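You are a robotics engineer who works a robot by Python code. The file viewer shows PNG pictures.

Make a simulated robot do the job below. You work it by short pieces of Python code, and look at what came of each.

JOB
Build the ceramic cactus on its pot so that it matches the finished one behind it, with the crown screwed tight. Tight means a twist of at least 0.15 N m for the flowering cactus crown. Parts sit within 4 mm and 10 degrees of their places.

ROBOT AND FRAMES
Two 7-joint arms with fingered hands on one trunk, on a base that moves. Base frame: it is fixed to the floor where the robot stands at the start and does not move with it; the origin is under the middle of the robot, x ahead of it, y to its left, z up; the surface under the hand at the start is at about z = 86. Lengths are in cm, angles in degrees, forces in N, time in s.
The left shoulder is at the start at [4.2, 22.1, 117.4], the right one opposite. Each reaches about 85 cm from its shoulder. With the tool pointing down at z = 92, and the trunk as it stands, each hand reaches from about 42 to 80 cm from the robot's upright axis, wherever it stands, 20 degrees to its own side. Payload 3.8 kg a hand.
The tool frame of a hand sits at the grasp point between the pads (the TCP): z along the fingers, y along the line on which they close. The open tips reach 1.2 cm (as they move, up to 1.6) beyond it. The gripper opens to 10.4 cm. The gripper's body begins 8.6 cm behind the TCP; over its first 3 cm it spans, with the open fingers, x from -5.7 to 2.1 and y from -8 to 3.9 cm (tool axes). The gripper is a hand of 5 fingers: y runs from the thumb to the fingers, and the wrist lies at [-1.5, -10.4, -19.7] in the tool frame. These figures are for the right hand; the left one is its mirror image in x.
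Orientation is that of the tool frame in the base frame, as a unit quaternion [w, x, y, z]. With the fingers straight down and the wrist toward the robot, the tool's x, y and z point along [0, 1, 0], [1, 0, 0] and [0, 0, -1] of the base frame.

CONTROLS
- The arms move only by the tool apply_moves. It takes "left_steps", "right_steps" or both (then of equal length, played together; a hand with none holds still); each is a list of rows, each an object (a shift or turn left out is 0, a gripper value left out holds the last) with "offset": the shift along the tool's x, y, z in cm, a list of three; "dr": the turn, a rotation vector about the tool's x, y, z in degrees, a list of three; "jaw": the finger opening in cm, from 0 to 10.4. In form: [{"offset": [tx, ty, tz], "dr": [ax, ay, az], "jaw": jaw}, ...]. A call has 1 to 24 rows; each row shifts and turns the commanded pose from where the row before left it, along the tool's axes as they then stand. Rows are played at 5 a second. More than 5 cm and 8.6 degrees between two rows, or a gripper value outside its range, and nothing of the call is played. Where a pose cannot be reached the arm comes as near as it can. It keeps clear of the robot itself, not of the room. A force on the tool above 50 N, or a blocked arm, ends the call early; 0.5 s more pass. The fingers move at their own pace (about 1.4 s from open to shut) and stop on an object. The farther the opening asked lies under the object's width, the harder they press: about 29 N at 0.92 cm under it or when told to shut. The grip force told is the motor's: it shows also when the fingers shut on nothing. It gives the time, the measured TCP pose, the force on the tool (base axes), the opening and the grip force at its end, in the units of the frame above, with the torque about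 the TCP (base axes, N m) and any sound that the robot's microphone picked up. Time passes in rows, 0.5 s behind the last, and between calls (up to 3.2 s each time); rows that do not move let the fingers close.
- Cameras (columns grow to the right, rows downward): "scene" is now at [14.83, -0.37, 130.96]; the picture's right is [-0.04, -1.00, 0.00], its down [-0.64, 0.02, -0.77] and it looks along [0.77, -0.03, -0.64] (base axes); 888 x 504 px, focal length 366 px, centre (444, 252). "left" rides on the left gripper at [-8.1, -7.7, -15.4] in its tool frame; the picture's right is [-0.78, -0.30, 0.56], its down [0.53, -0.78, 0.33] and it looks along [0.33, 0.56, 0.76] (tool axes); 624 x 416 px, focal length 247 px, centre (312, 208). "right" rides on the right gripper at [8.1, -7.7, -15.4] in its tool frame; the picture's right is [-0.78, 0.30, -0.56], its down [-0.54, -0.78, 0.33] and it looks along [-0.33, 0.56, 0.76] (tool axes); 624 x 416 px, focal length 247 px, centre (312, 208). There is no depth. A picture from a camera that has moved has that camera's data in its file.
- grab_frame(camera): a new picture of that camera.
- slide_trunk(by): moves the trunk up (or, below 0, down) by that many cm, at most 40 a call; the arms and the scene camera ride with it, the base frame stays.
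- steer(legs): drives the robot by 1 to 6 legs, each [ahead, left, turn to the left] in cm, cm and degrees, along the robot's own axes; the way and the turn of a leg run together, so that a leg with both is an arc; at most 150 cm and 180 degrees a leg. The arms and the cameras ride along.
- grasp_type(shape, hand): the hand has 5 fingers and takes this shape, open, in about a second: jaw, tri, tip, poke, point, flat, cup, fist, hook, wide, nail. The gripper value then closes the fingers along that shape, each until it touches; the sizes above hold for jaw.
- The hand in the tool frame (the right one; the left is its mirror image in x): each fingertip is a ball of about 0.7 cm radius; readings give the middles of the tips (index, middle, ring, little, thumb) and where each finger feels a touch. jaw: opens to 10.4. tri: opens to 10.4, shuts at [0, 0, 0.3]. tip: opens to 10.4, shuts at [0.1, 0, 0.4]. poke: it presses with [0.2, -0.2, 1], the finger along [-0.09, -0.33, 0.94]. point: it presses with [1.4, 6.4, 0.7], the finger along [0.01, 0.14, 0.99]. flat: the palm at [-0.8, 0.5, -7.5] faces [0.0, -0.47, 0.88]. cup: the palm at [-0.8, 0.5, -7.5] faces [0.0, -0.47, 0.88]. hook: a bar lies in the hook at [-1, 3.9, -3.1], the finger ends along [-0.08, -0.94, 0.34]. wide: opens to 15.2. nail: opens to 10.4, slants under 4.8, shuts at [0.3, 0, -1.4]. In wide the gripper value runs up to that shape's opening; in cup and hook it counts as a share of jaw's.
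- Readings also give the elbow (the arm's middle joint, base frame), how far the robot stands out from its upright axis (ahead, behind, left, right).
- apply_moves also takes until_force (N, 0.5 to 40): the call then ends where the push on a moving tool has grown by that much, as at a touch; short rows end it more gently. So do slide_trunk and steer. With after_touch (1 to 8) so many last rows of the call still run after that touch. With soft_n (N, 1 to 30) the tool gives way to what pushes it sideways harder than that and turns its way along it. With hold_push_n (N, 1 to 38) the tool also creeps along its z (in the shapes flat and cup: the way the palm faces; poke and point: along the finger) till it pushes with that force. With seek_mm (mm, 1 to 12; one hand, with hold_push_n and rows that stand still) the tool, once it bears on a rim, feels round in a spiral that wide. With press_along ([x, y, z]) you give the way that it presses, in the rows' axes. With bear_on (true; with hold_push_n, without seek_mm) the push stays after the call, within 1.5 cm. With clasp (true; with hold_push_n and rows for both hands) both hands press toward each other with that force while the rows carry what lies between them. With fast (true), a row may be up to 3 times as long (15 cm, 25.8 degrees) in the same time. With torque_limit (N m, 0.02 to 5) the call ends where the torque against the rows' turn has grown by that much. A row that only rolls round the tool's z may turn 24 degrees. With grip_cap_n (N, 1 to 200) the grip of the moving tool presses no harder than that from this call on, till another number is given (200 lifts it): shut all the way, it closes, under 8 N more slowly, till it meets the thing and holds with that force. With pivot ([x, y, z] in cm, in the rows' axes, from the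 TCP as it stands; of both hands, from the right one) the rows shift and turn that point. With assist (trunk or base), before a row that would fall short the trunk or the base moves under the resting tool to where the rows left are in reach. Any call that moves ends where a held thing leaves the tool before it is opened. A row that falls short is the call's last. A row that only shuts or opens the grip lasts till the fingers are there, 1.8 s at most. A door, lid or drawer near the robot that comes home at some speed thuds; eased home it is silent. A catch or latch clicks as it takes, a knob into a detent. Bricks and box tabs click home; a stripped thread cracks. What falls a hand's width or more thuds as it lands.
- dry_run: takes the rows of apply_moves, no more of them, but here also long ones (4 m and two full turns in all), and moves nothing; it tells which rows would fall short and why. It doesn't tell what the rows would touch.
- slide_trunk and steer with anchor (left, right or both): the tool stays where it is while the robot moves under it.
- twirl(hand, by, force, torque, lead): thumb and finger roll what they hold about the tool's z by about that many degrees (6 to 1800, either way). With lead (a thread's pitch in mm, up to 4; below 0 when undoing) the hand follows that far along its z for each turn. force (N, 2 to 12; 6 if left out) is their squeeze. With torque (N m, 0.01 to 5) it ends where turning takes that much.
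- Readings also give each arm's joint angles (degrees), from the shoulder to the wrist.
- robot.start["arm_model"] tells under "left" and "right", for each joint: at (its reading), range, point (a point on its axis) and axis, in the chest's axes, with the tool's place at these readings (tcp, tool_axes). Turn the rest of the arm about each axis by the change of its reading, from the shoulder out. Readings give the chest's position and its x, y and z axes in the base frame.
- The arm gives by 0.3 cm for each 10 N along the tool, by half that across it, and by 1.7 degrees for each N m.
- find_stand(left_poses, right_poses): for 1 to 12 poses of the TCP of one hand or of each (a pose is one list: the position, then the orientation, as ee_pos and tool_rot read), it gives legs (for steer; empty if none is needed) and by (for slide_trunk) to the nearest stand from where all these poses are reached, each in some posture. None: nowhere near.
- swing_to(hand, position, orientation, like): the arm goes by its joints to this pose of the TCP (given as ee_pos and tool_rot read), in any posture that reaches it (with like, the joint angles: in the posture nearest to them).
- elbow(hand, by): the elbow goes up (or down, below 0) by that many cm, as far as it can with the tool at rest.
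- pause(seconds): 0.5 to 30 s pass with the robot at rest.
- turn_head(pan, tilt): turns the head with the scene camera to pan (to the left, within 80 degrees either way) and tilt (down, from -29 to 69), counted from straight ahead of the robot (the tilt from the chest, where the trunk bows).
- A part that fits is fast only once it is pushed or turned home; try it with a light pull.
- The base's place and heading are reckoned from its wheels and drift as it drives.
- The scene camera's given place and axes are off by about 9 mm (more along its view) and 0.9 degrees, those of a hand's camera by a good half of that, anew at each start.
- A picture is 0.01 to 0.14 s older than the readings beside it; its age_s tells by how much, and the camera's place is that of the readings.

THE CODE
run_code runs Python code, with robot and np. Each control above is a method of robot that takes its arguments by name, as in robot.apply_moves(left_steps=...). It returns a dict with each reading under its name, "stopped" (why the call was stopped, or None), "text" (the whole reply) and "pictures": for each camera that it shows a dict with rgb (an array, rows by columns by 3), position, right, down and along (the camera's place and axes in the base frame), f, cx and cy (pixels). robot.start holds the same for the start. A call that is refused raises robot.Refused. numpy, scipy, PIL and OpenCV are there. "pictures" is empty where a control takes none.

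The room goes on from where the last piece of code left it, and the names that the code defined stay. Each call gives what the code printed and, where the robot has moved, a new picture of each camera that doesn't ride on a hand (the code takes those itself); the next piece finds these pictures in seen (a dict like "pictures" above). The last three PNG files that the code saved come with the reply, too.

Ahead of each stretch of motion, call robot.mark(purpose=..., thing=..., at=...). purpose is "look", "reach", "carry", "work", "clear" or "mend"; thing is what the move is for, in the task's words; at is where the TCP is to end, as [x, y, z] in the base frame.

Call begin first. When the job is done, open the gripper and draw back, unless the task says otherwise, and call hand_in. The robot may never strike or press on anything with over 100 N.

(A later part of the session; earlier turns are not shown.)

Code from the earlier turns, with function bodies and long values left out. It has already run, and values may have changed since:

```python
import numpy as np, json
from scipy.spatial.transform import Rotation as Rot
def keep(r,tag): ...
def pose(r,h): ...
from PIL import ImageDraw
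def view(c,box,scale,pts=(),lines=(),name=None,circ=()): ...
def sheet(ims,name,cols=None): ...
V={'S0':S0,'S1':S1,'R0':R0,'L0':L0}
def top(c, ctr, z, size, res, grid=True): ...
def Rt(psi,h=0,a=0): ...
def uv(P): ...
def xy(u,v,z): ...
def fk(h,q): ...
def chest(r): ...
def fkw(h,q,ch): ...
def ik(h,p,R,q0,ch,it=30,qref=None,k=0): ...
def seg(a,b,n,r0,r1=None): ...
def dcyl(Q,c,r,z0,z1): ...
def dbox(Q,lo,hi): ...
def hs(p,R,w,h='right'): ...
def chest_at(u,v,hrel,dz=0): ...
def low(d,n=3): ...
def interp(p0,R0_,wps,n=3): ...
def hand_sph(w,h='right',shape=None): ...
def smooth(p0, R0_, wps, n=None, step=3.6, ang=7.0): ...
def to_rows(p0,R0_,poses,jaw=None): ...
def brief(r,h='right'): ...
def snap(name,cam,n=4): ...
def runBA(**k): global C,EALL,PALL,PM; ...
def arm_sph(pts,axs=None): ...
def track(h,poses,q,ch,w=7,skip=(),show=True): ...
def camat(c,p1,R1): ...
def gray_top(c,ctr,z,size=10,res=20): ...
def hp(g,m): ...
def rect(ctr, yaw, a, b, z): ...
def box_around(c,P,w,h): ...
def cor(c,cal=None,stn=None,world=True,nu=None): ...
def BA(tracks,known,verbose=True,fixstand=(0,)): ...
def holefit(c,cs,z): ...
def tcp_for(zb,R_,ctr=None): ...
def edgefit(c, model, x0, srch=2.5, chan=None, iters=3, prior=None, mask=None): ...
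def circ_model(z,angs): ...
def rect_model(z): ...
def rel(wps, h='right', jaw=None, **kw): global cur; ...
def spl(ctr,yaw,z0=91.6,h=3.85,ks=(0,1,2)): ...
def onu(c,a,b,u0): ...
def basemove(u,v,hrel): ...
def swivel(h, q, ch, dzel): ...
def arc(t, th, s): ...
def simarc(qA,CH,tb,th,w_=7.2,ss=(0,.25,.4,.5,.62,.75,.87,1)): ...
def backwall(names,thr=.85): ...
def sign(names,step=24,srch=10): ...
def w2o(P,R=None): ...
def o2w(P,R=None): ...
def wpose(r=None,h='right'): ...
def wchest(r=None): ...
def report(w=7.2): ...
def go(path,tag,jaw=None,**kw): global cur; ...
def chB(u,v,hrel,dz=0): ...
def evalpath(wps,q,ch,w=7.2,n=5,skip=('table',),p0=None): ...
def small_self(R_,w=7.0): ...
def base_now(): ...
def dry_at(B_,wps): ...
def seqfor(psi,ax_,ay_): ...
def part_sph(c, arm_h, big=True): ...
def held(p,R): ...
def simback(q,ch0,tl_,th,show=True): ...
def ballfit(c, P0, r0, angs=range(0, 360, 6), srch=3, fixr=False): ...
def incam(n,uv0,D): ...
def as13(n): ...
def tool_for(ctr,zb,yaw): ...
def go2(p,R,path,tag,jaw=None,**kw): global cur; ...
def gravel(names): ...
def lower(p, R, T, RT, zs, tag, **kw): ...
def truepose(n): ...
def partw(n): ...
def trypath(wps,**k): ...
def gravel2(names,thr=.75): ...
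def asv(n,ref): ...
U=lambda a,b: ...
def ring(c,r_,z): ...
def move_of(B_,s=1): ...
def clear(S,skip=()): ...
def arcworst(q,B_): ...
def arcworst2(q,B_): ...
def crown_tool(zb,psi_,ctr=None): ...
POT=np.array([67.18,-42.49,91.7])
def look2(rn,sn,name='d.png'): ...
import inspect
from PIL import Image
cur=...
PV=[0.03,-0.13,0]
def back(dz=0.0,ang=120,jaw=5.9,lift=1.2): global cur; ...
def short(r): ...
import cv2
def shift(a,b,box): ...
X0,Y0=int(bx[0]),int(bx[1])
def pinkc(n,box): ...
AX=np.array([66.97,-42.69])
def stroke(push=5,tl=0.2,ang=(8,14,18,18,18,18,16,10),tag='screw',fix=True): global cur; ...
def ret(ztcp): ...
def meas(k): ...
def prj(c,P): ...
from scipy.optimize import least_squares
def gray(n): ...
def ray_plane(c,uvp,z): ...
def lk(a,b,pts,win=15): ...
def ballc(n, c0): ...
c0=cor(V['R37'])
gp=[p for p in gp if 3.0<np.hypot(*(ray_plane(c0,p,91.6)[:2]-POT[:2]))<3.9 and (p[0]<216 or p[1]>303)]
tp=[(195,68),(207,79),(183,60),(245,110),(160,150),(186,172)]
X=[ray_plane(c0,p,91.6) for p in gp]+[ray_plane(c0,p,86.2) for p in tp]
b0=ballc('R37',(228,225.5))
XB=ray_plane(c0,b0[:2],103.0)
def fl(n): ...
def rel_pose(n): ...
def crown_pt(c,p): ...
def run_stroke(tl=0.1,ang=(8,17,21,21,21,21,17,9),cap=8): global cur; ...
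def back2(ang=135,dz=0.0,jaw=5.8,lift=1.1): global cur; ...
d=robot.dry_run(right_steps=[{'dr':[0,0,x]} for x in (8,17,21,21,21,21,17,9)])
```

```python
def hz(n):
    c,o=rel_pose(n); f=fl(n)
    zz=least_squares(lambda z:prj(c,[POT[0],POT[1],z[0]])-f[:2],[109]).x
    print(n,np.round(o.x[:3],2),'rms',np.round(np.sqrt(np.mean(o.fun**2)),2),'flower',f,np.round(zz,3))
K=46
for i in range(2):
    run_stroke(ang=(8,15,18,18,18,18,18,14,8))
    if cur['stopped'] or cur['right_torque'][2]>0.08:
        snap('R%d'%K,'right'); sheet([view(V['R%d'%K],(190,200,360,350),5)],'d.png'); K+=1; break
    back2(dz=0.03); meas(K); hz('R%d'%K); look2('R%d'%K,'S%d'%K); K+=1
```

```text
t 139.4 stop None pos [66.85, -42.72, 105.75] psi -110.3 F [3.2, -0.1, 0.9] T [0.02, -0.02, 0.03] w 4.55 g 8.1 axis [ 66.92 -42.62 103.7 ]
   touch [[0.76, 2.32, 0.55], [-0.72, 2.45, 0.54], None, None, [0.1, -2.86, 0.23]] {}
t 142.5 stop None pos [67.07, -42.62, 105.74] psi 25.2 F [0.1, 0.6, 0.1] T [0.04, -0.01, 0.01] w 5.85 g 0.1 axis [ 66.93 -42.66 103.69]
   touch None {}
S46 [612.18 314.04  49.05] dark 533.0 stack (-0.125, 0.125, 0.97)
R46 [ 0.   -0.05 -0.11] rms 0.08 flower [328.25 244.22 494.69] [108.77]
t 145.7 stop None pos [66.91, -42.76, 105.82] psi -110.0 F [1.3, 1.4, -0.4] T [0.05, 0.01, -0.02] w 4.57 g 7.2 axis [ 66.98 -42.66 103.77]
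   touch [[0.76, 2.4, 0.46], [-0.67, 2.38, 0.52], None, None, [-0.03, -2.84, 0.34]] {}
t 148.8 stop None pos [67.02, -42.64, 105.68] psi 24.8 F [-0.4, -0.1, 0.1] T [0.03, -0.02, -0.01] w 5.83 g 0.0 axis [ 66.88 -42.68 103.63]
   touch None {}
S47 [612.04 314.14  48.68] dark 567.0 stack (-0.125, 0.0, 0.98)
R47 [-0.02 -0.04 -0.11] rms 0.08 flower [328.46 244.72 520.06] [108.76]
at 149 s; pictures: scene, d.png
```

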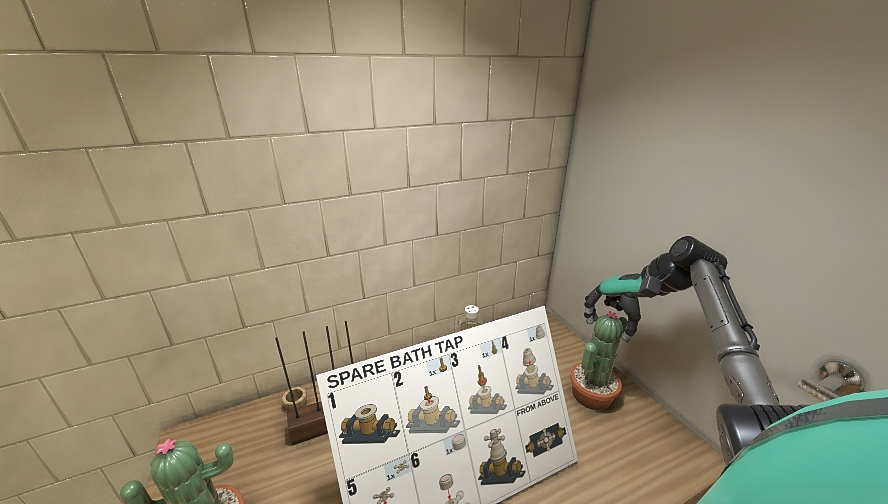

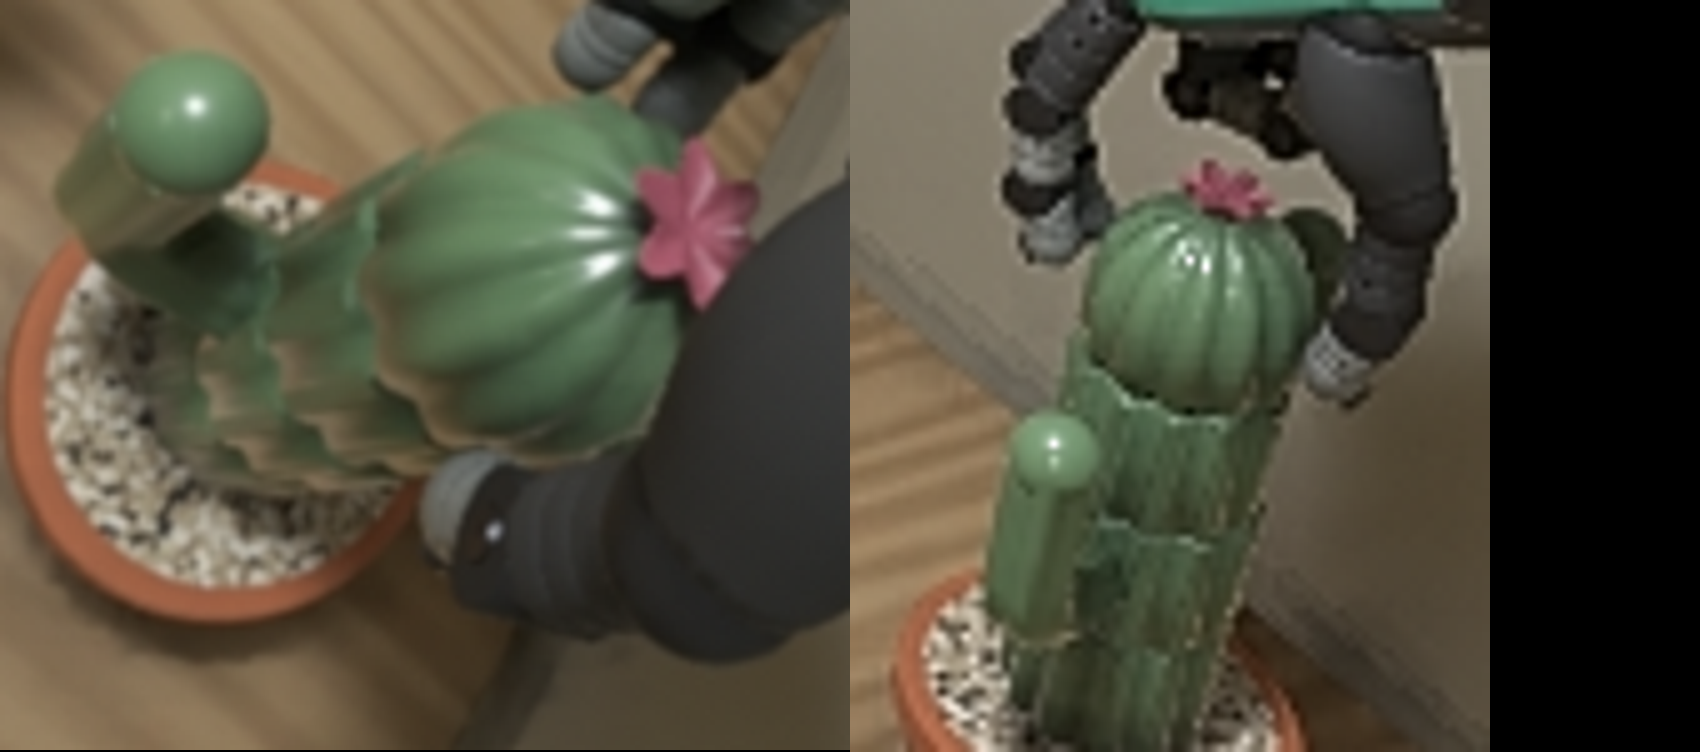

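```python
for i in range(2):
    run_stroke(ang=(8,15,18,18,18,18,18,14,8))
    if cur['stopped'] or cur['right_torque'][2]>0.08:
        snap('R%d'%K,'right'); sheet([view(V['R%d'%K],(190,200,360,350),5)],'d.png'); K+=1; break
    back2(dz=0.03); meas(K); hz('R%d'%K); look2('R%d'%K,'S%d'%K); K+=1
```

```text
t 152.1 stop None pos [66.89, -42.75, 105.66] psi -110.1 F [1.3, 1.7, -0.4] T [0.02, -0.04, 0.02] w 4.58 g 7.8 axis [ 66.96 -42.65 103.61]
   touch [[0.86, 2.49, 0.38], [-0.72, 2.41, 0.47], None, None, [0.16, -2.79, 0.39]] {}
t 155.2 stop None pos [66.84, -42.64, 105.63] psi 25.2 F [-0.8, -0.3, 0.2] T [0.0, 0.0, -0.03] w 5.77 g 0.0 axis [ 66.69 -42.68 103.58]
   touch None {}
S48 [612.38 313.91  48.46] dark 489.0 stack (0.0, -0.125, 0.98)
R48 [-0.04 -0.02 -0.19] rms 0.13 flower [330.03 244.72 482.37] [108.72]
t 158.2 stop None pos [66.98, -42.75, 105.76] psi -110.3 F [-2.9, 1.3, 1.1] T [-0.01, 0.0, 0.02] w 4.6 g 7.5 axis [ 67.05 -42.66 103.71]
   touch [[0.78, 2.45, 0.49], [-0.64, 2.51, 0.4], None, None, [0.16, -2.74, 0.35]] {}
t 161.2 stop None pos [67.27, -42.64, 105.7] psi 25.1 F [0.3, -0.5, -0.1] T [0.01, 0.01, 0.02] w 5.77 g 0.0 axis [ 67.14 -42.67 103.65]
   touch None {}
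S49 [612.58 313.6   52.93] dark 439.0 stack (0.0, 0.0, 0.99)
R49 [ 0.1   0.01 -0.26] rms 0.15 flower [326.78 246.19 504.59] [108.63]
at 161 s; pictures: scene, d.png
```

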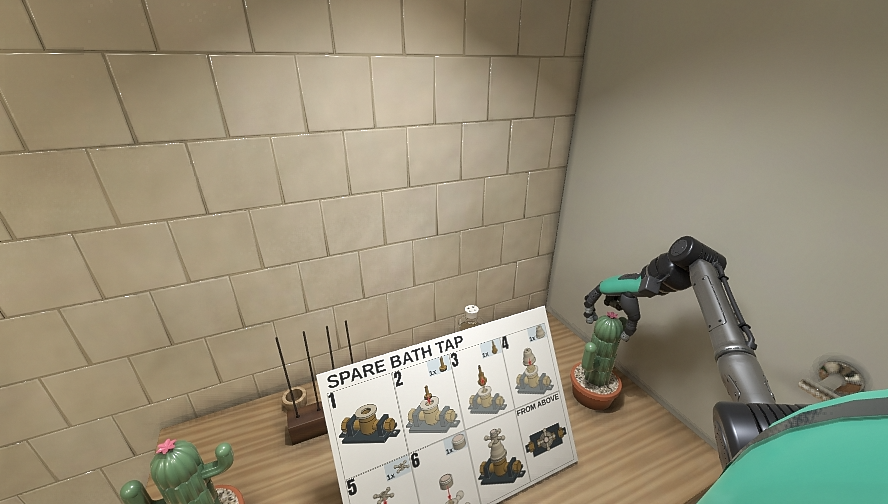

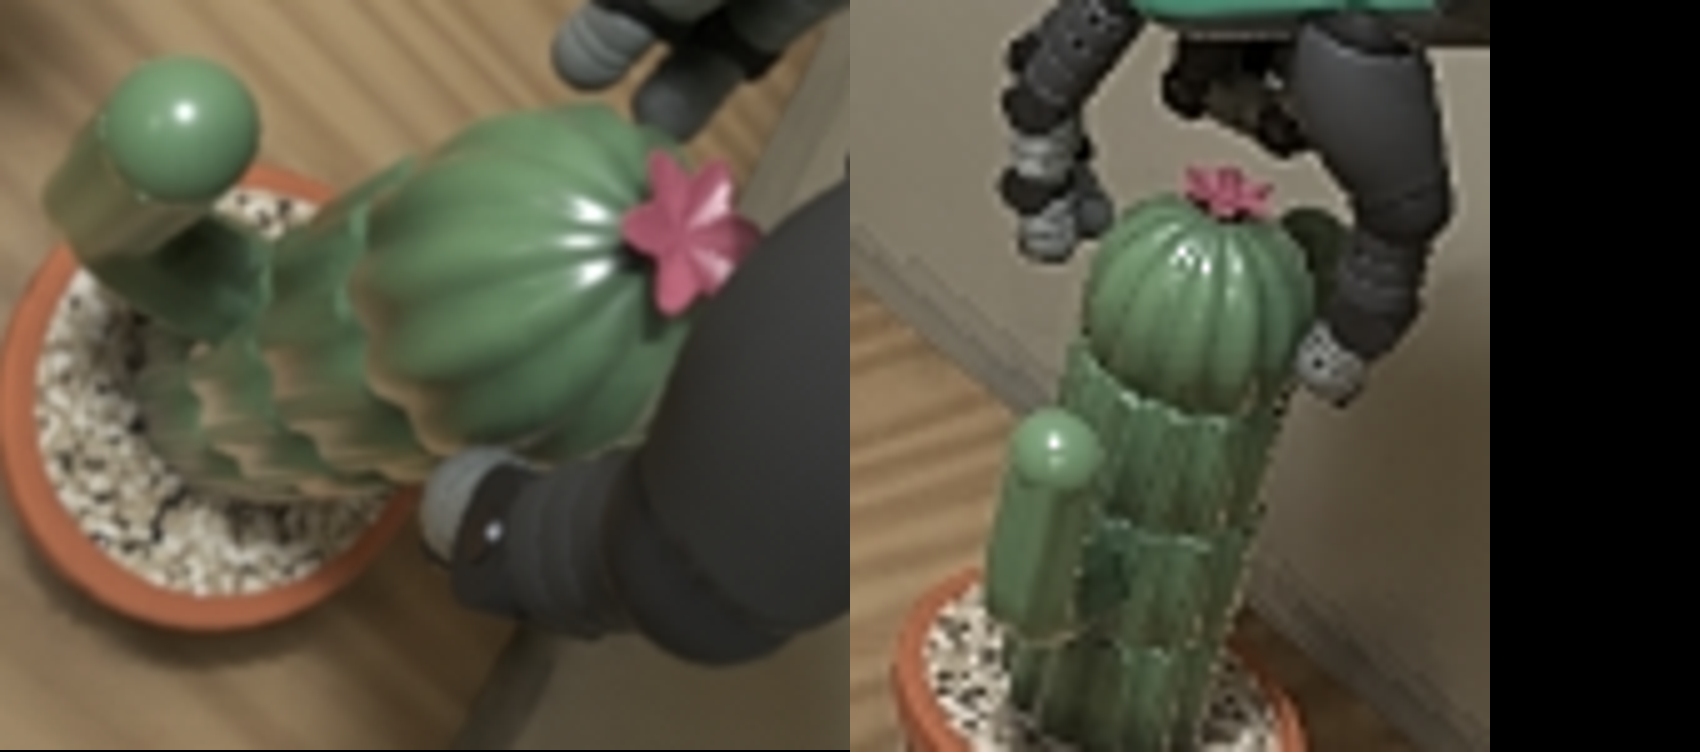

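```python
print(cur['right_joint angles'],cur['right_elbow'])
def cyc(n=1,ang=(7,12,14,14,14,14,14,14,14,12,6)):
    global K
    for i in range(n):
        run_stroke(ang=ang)
        print(cur['right_joint angles'],cur['right_elbow'])
        if cur['stopped'] or cur['right_torque'][2]>0.08:
            snap('R%d'%K,'right'); snap('S%d'%K,'scene'); look2('R%d'%K,'S%d'%K); K+=1; break
        back2(dz=0.03); meas(K); hz('R%d'%K); look2('R%d'%K,'S%d'%K); K+=1
cyc(1)
```

```text
[21.7, 45.2, 35.7, 56.7, 48.2, -79.3, -52.5] [29.97, -32.57, 121.16]
t 164.4 stop None pos [66.9, -42.85, 105.6] psi -110.2 F [-2.9, 0.8, 1.8] T [-0.06, 0.04, 0.03] w 4.54 g 8.0 axis [ 66.97 -42.77 103.55]
   touch [[0.71, 2.42, 0.58], [-0.73, 2.41, 0.54], None, None, [-0.02, -2.86, 0.25]] {}
[48.0, 29.0, 26.6, 43.8, -40.5, -97.4, 87.0] [37.73, -22.34, 123.65]
t 167.5 stop None pos [67.21, -42.65, 105.69] psi 25.0 F [0.0, 0.2, -1.0] T [0.04, -0.02, 0.0] w 5.8 g 0.1 axis [ 67.08 -42.69 103.64]
   touch None {}
S50 [612.36 314.18  52.09] dark 370.0 stack (-0.125, 0.125, 0.98)
R50 [ 0.08 -0.05 -0.3 ] rms 0.18 flower [326.04 245.8  534.87] [108.61]
at 167 s; pictures: scene, d.png
```

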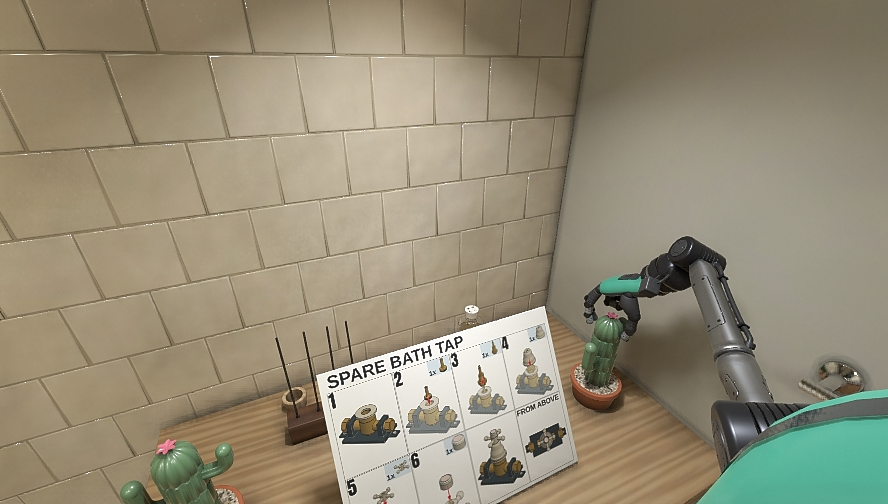

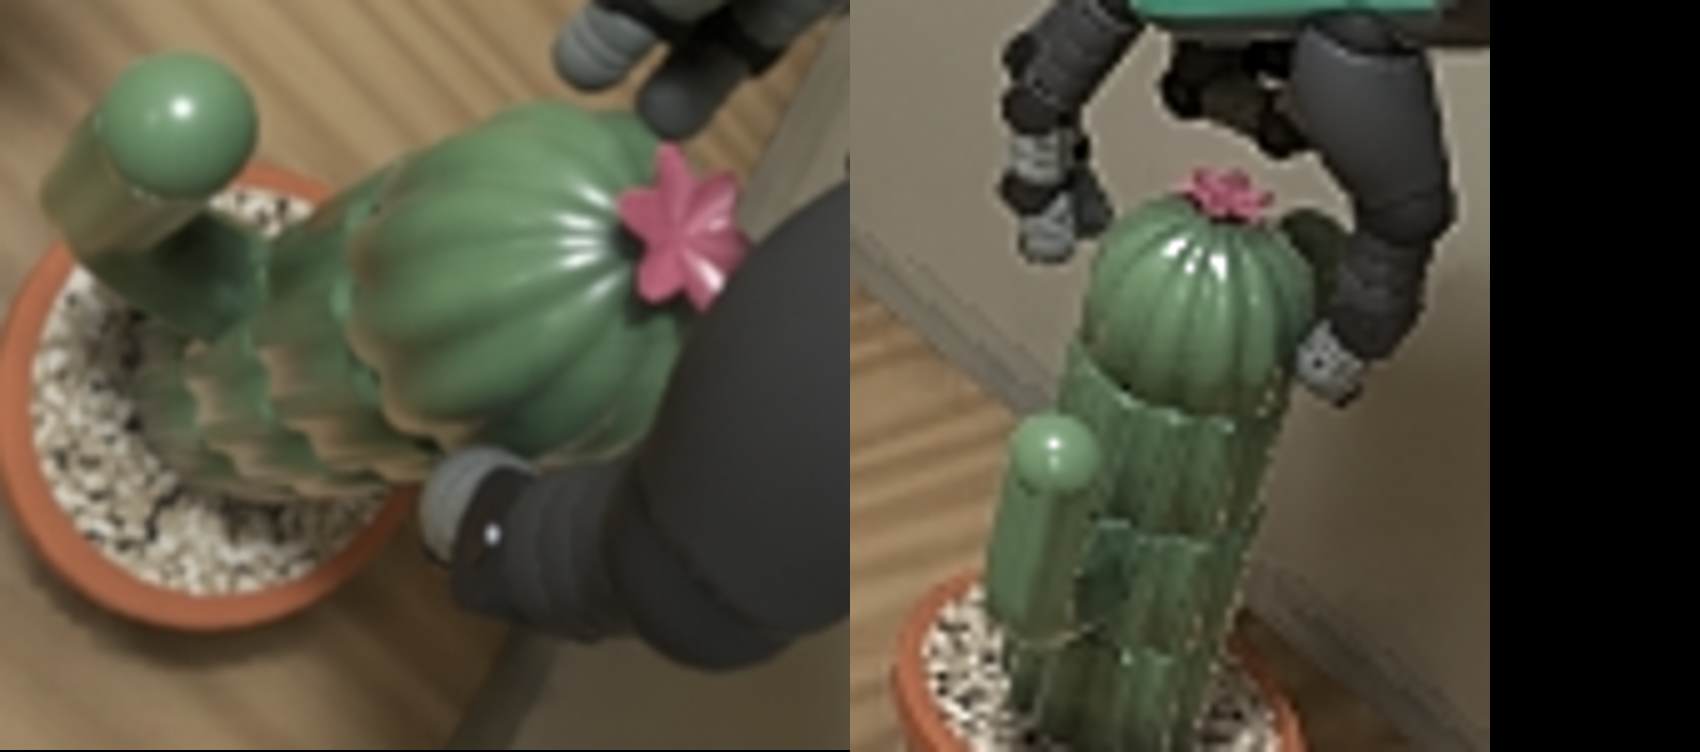

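```python
AX=np.array([66.90,-42.69])
cyc(1)
if not cur['stopped'] and cur['right_width']>5.5:
    AX=np.array([66.95,-42.68]); cyc(1)
```

```text
t 170.6 stop stopped in row 11 (right hand): the torque grew by the amount asked; the commanded pose is now the measured one pos [66.73, -42.92, 105.52] psi -89.1 F [-1.3, -0.6, 1.2] T [0.0, 0.0, 0.02] w 4.57 g 7.9 axis [ 66.76 -42.8  103.47]
   touch [[0.71, 2.28, 0.58], [-0.81, 2.32, 0.36], None, None, [0.1, -2.87, 0.3]] {}
stopped in row 11 (right hand): the torque grew by the amount asked; the commanded pose is now the measured one
[35.4, 26.6, 29.2, 62.6, -33.2, -91.9, 66.2] [34.34, -22.81, 119.05]
at 171 s; pictures: scene, d.png
```

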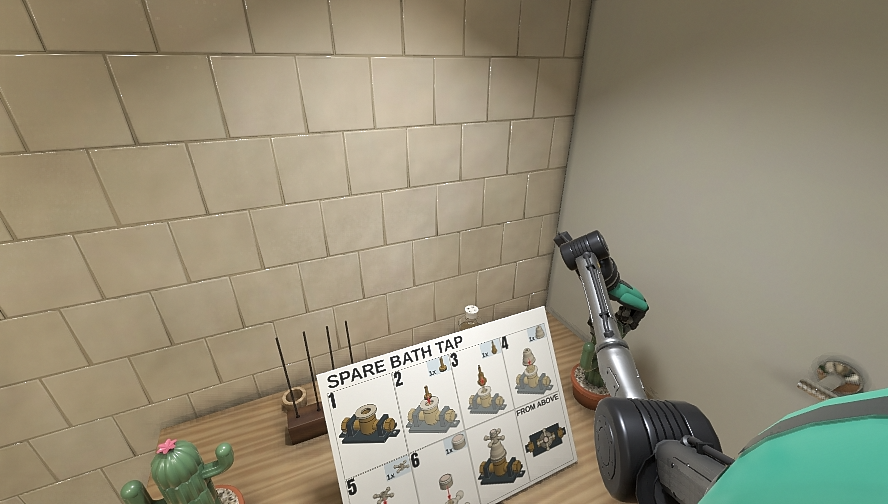

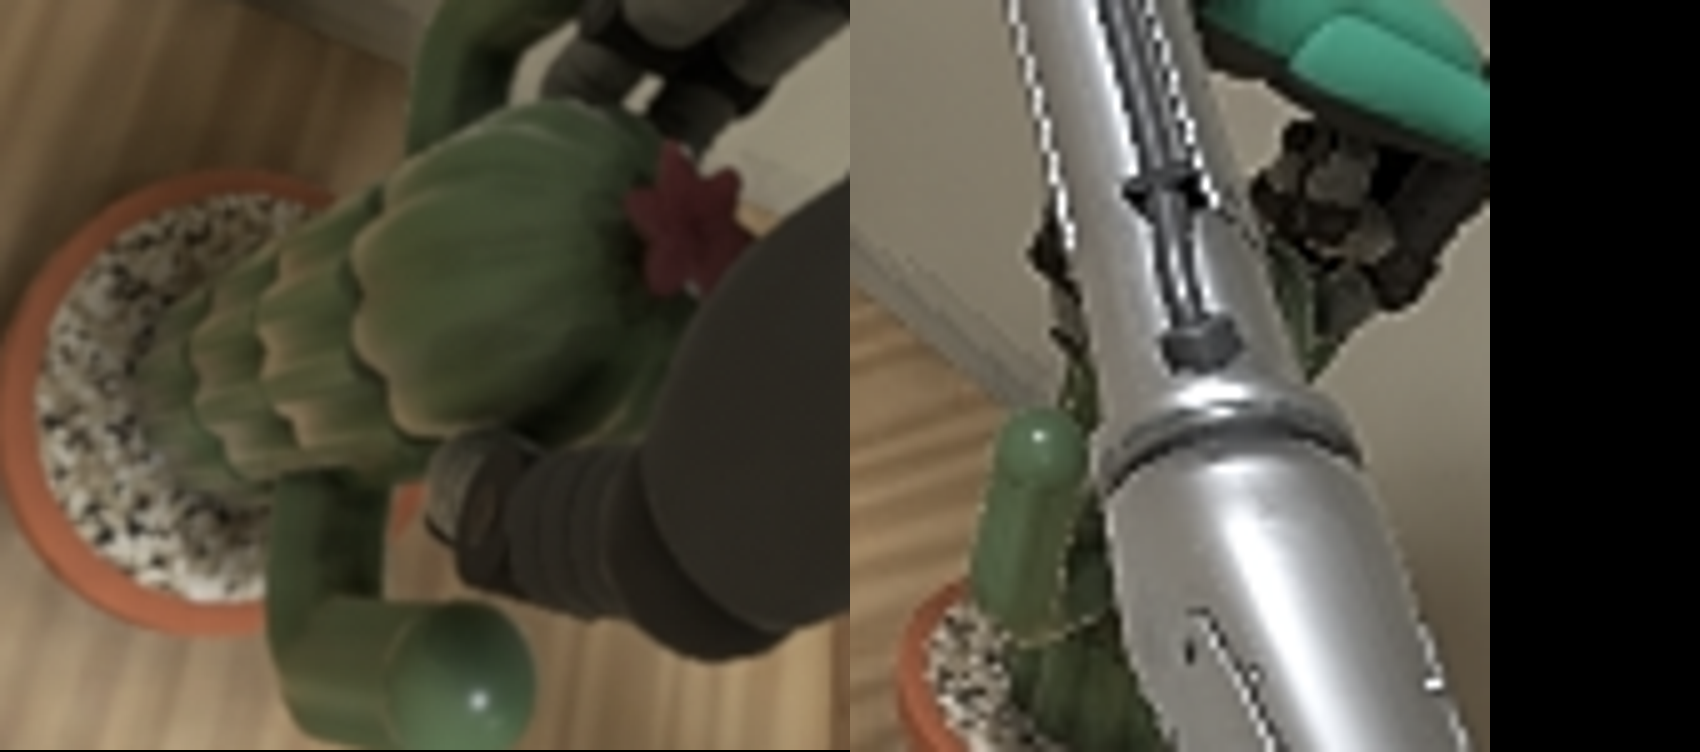

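```python
print(K); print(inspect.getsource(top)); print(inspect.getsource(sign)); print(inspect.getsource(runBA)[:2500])
sheet([view(V[n],(X0+0,Y0+45,X0+60,Y0+120),10) for n in ['S36','S50','S51']],'d.png')
```

```text
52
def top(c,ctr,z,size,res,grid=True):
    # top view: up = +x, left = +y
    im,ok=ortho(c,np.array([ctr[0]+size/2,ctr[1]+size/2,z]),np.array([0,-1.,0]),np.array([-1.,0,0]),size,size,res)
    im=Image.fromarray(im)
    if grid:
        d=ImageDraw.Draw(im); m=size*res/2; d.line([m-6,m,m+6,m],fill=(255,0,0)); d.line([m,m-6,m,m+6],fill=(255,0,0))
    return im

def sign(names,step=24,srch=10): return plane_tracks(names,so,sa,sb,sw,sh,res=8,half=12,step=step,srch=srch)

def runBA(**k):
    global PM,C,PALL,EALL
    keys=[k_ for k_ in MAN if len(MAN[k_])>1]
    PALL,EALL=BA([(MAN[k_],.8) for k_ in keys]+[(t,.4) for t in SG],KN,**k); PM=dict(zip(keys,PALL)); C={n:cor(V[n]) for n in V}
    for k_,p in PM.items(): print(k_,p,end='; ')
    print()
at 171 s; pictures: d.png
```

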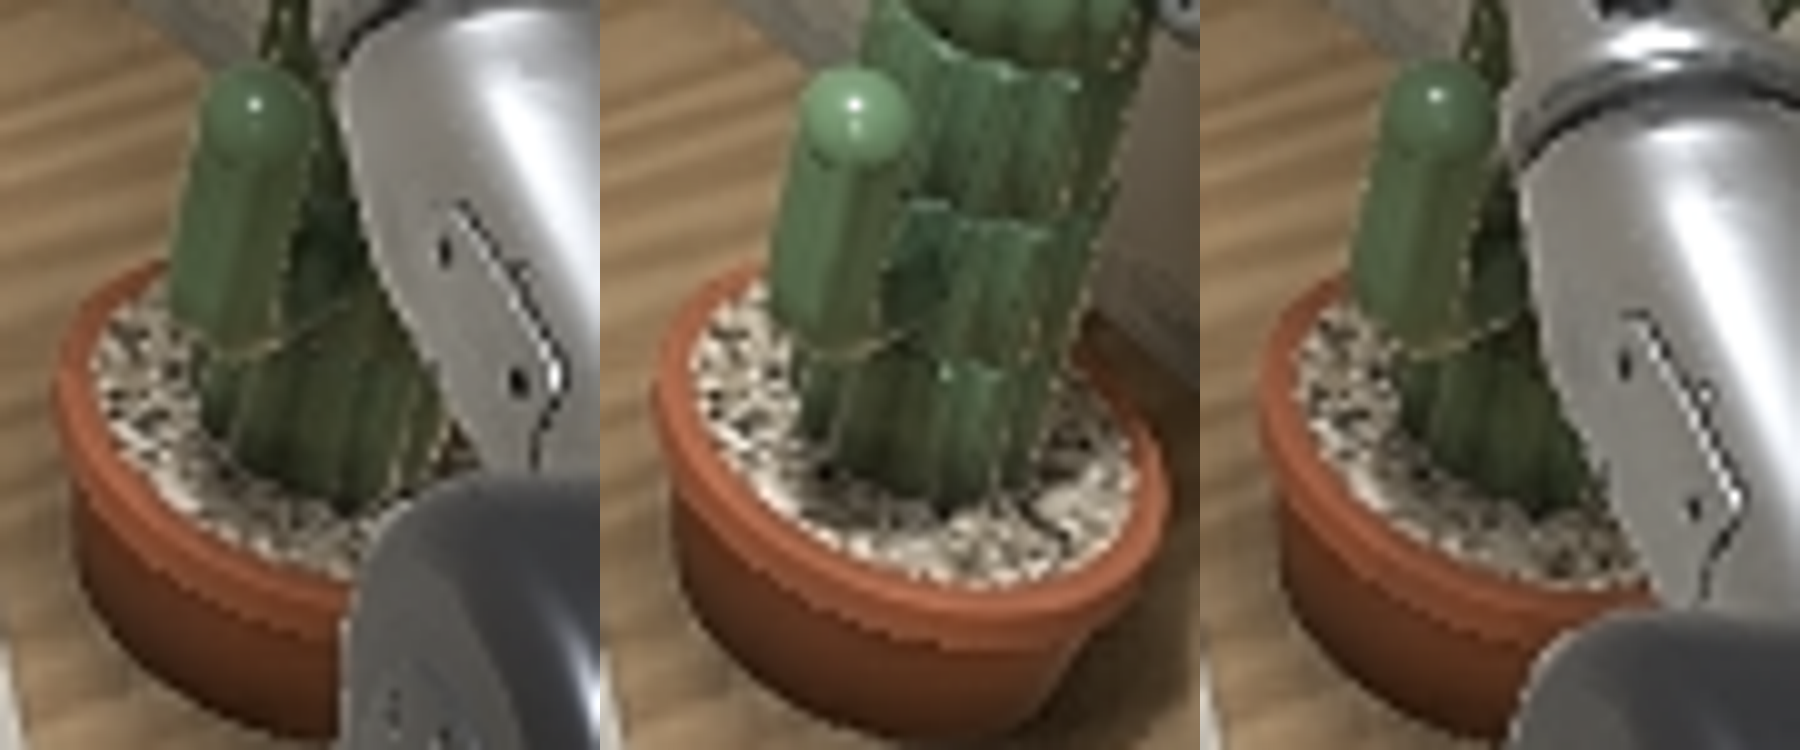

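```python
a=cor(V['R40']); b=cor(V['R51'])
sheet([top(a,POT,91.6,14,45),top(b,POT,91.6,14,45)],'d.png')
sheet([top(a,POT,103.0,18,40),top(b,POT,103.0,18,40)],'e.png')
def rot_est(a,b,z=91.6):
    A=np.float32(np.array(top(a,POT,z,12,30,False)).mean(2)); B=np.float32(np.array(top(b,POT,z,12,30,False)).mean(2))
    hp=lambda g:(g-cv2.GaussianBlur(g,(0,0),8))/(cv2.GaussianBlur(g,(0,0),8)+5)
    A=hp(cv2.GaussianBlur(A,(0,0),1.5));B=hp(cv2.GaussianBlur(B,(0,0),1.5))
    yy,xx=np.mgrid[:360,:360]; r=np.hypot(xx-180,yy-180)/30; dirv=(a['position']-POT)[:2]; dirv/=np.linalg.norm(dirv)
    m=(r>2.9)&(r<3.9)&(((180-yy)*dirv[0]+(180-xx)*dirv[1])>10)
    best=[]
    for th in np.arange(-20,20.1,.5):
        M=cv2.getRotationMatrix2D((180,180),th,1); Ar=cv2.warpAffine(A,M,(360,360)); mr=cv2.warpAffine(np.float32(m),M,(360,360))
        res=cv2.matchTemplate(B,Ar[20:-20,20:-20],cv2.TM_CCORR_NORMED,mask=np.float32(mr[20:-20,20:-20]>.5)); _,mx,_,loc=cv2.minMaxLoc(res); best.append((round(mx,3),th,-(loc[1]-20)/30,-(loc[0]-20)/30))
    return max(best)
print(rot_est(a,b),rot_est(a,cor(V['R36'])),rot_est(a,cor(V['R43'])))
```

```text
(0.97, np.float64(-3.5), -0.3333333333333333, -0.06666666666666667) (0.979, np.float64(0.5), -0.16666666666666666, -0.06666666666666667) (0.974, np.float64(-0.5), -0.1, -0.1)
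at 171 s; pictures: d.png, e.png
```

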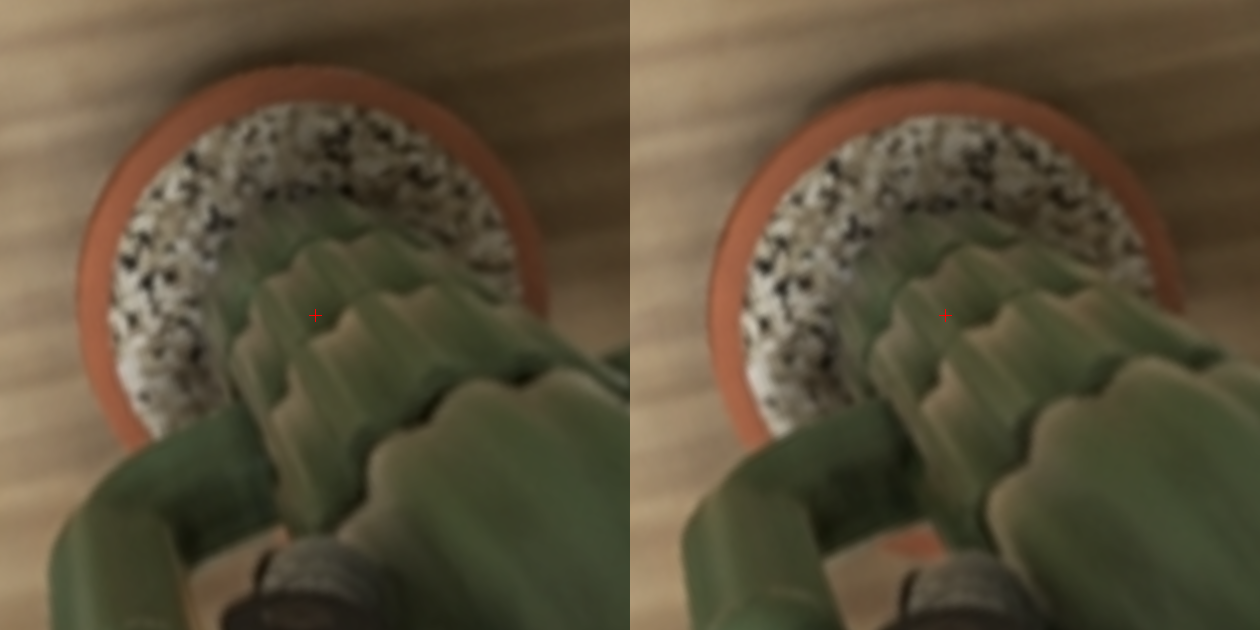

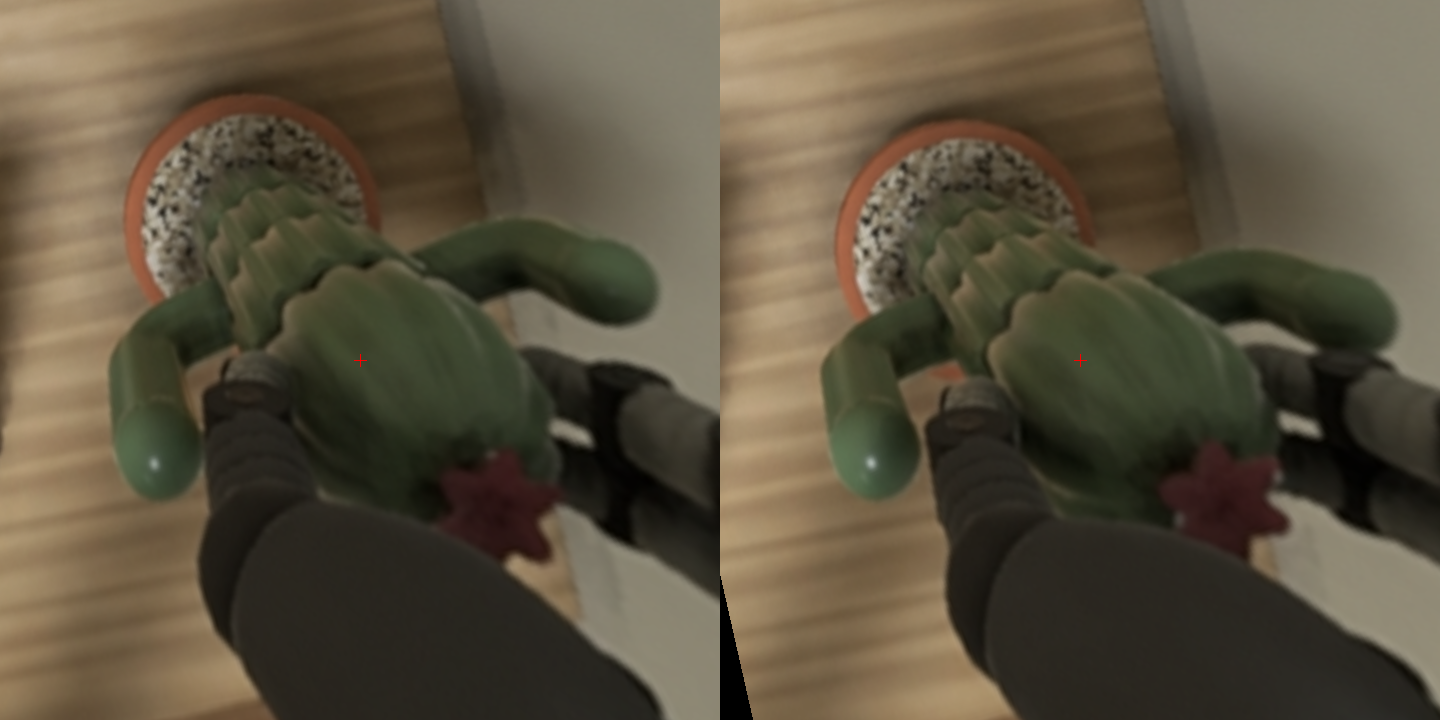

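```python
robot.mark(purpose='work',thing='flowering cactus crown',at=[66.7,-42.9,105.4])
rows=[{'jaw':0},{},{},{}]+[{'dr':[0,0,1.5]}]*9
try:
    cur=keep(robot.apply_moves(right_steps=rows,pivot=PV,hold_push_n=15,torque_limit=0.25,grip_cap_n=28),'tight'); short(cur); print(cur['text'].splitlines()[-1])
    snap('R52','right'); snap('S52','scene')
    print('pot turn',rot_est(cor(V['R51']),cor(V['R52'])))
    sheet([view(V['R51'],(190,200,360,350),5),view(V['R52'],(190,200,360,350),5)],'d.png')
    sheet([view(V[n],(X0+0,Y0+45,X0+60,Y0+120),10) for n in ['S50','S51','S52']],'e.png')
except robot.Refused as e: print('refused',e)
```

```text
t 175.1 stop stopped in row 13 (right hand): the torque grew by the amount asked; the commanded pose is now the measured one pos [66.96, -42.99, 105.54] psi -100.9 F [-3.3, 2.7, 5.0] T [0.12, 0.0, 0.12] w 3.93 g 28.5 axis [ 67.04 -42.89 103.49]
   touch [[0.88, 2.32, 0.42], [-0.83, 2.12, 0.32], None, None, [0.47, -2.96, 0.3]] {}
stopped in row 13 (right hand): the torque grew by the amount asked; the commanded pose is now the measured one
pot turn (0.955, np.float64(-7.5), 0.5, 0.2)
at 175 s; pictures: scene, d.png, e.png
```

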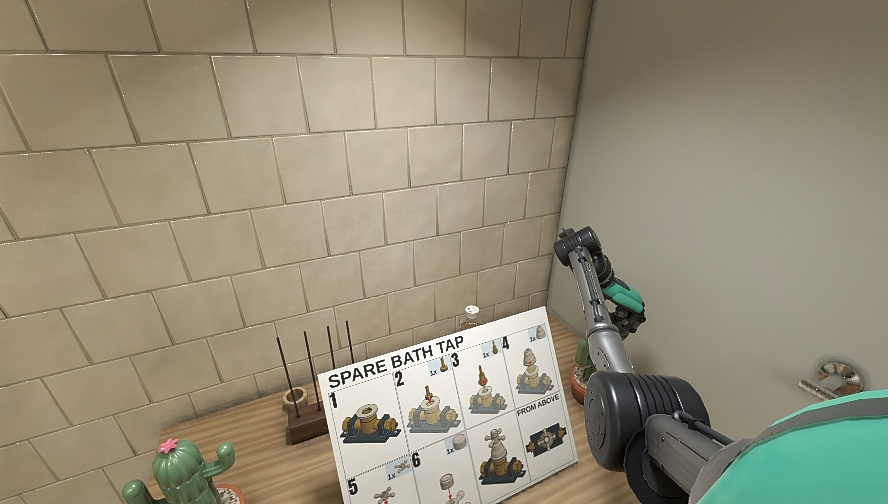

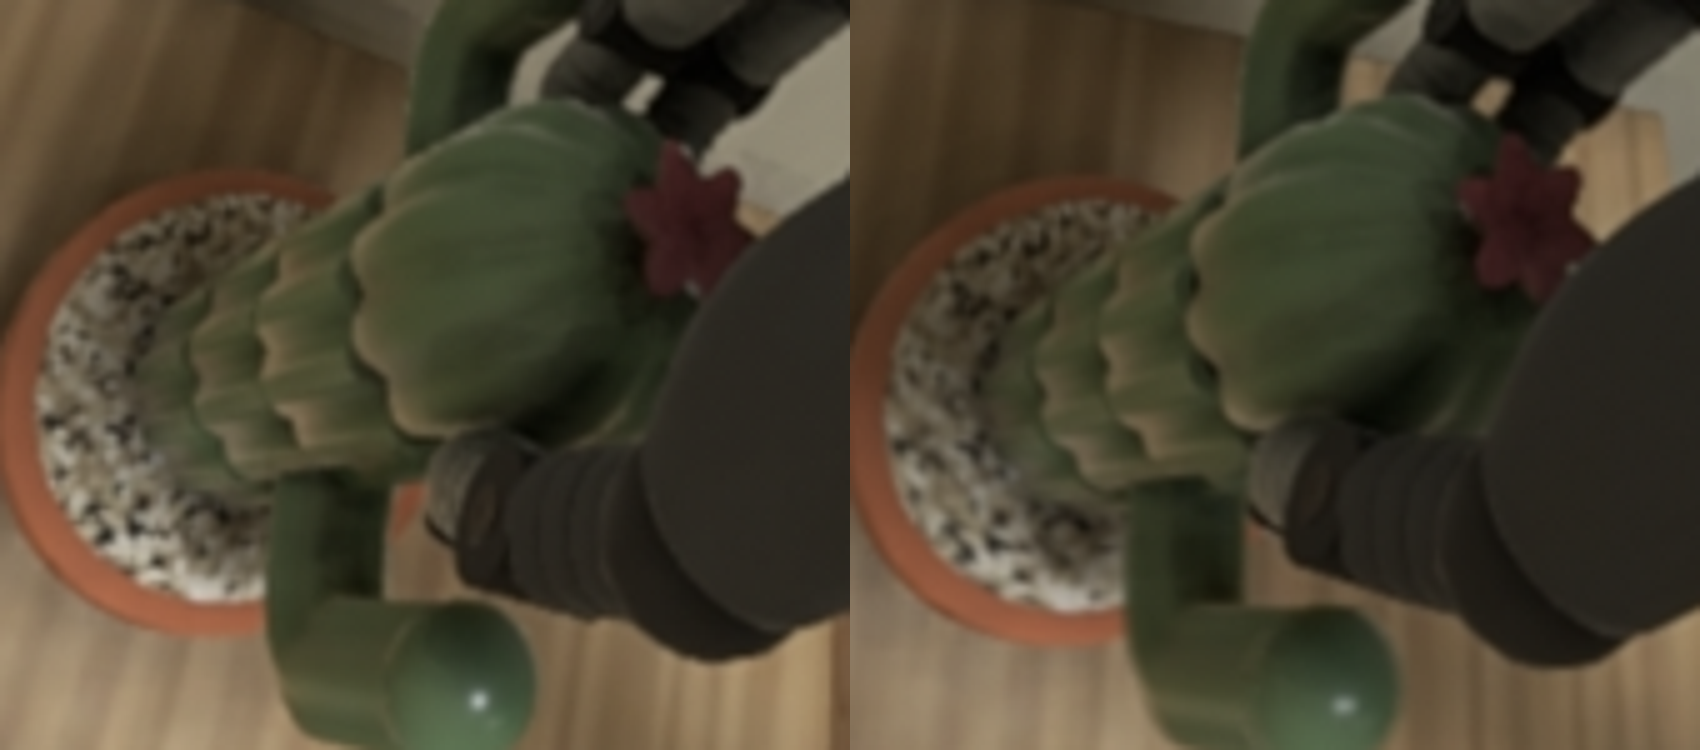

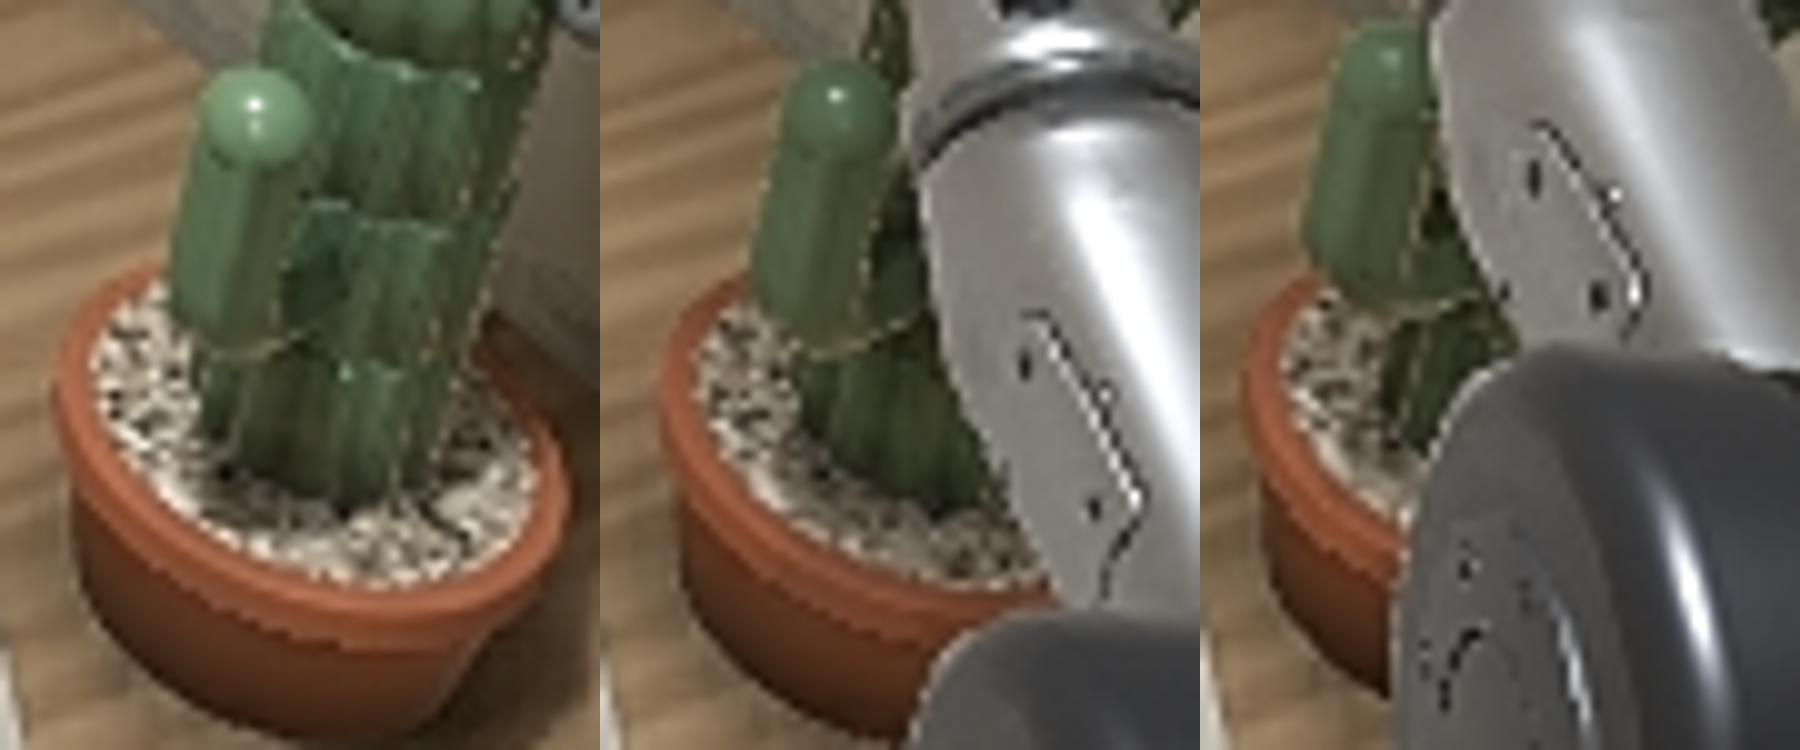

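```python
def up(n,box,k=8):
    x0,y0,x1,y1=box; a=np.float32(V[n]['rgb'][y0:y1,x0:x1]); a=a/ a.mean()*95
    return Image.fromarray(np.uint8(np.clip(cv2.resize(a,None,fx=k,fy=k,interpolation=cv2.INTER_CUBIC),0,255)))
bx=(215,205,350,305)
for n,f in (('R51','d.png'),('R52','e.png')):
    im=up(n,bx,12); d=ImageDraw.Draw(im)
    for x in range(220,350,10): d.line([(x-bx[0]+.5)*12,0,(x-bx[0]+.5)*12,12],fill=(255,255,0)); d.text(((x-bx[0])*12+8,12),str(x),fill=(255,255,0))
    for y in range(210,305,10): d.line([0,(y-bx[1]+.5)*12,12,(y-bx[1]+.5)*12],fill=(255,255,0)); d.text((14,(y-bx[1])*12),str(y),fill=(255,255,0))
    im.save(f)
```

```text
at 175 s; pictures: d.png, e.png
```

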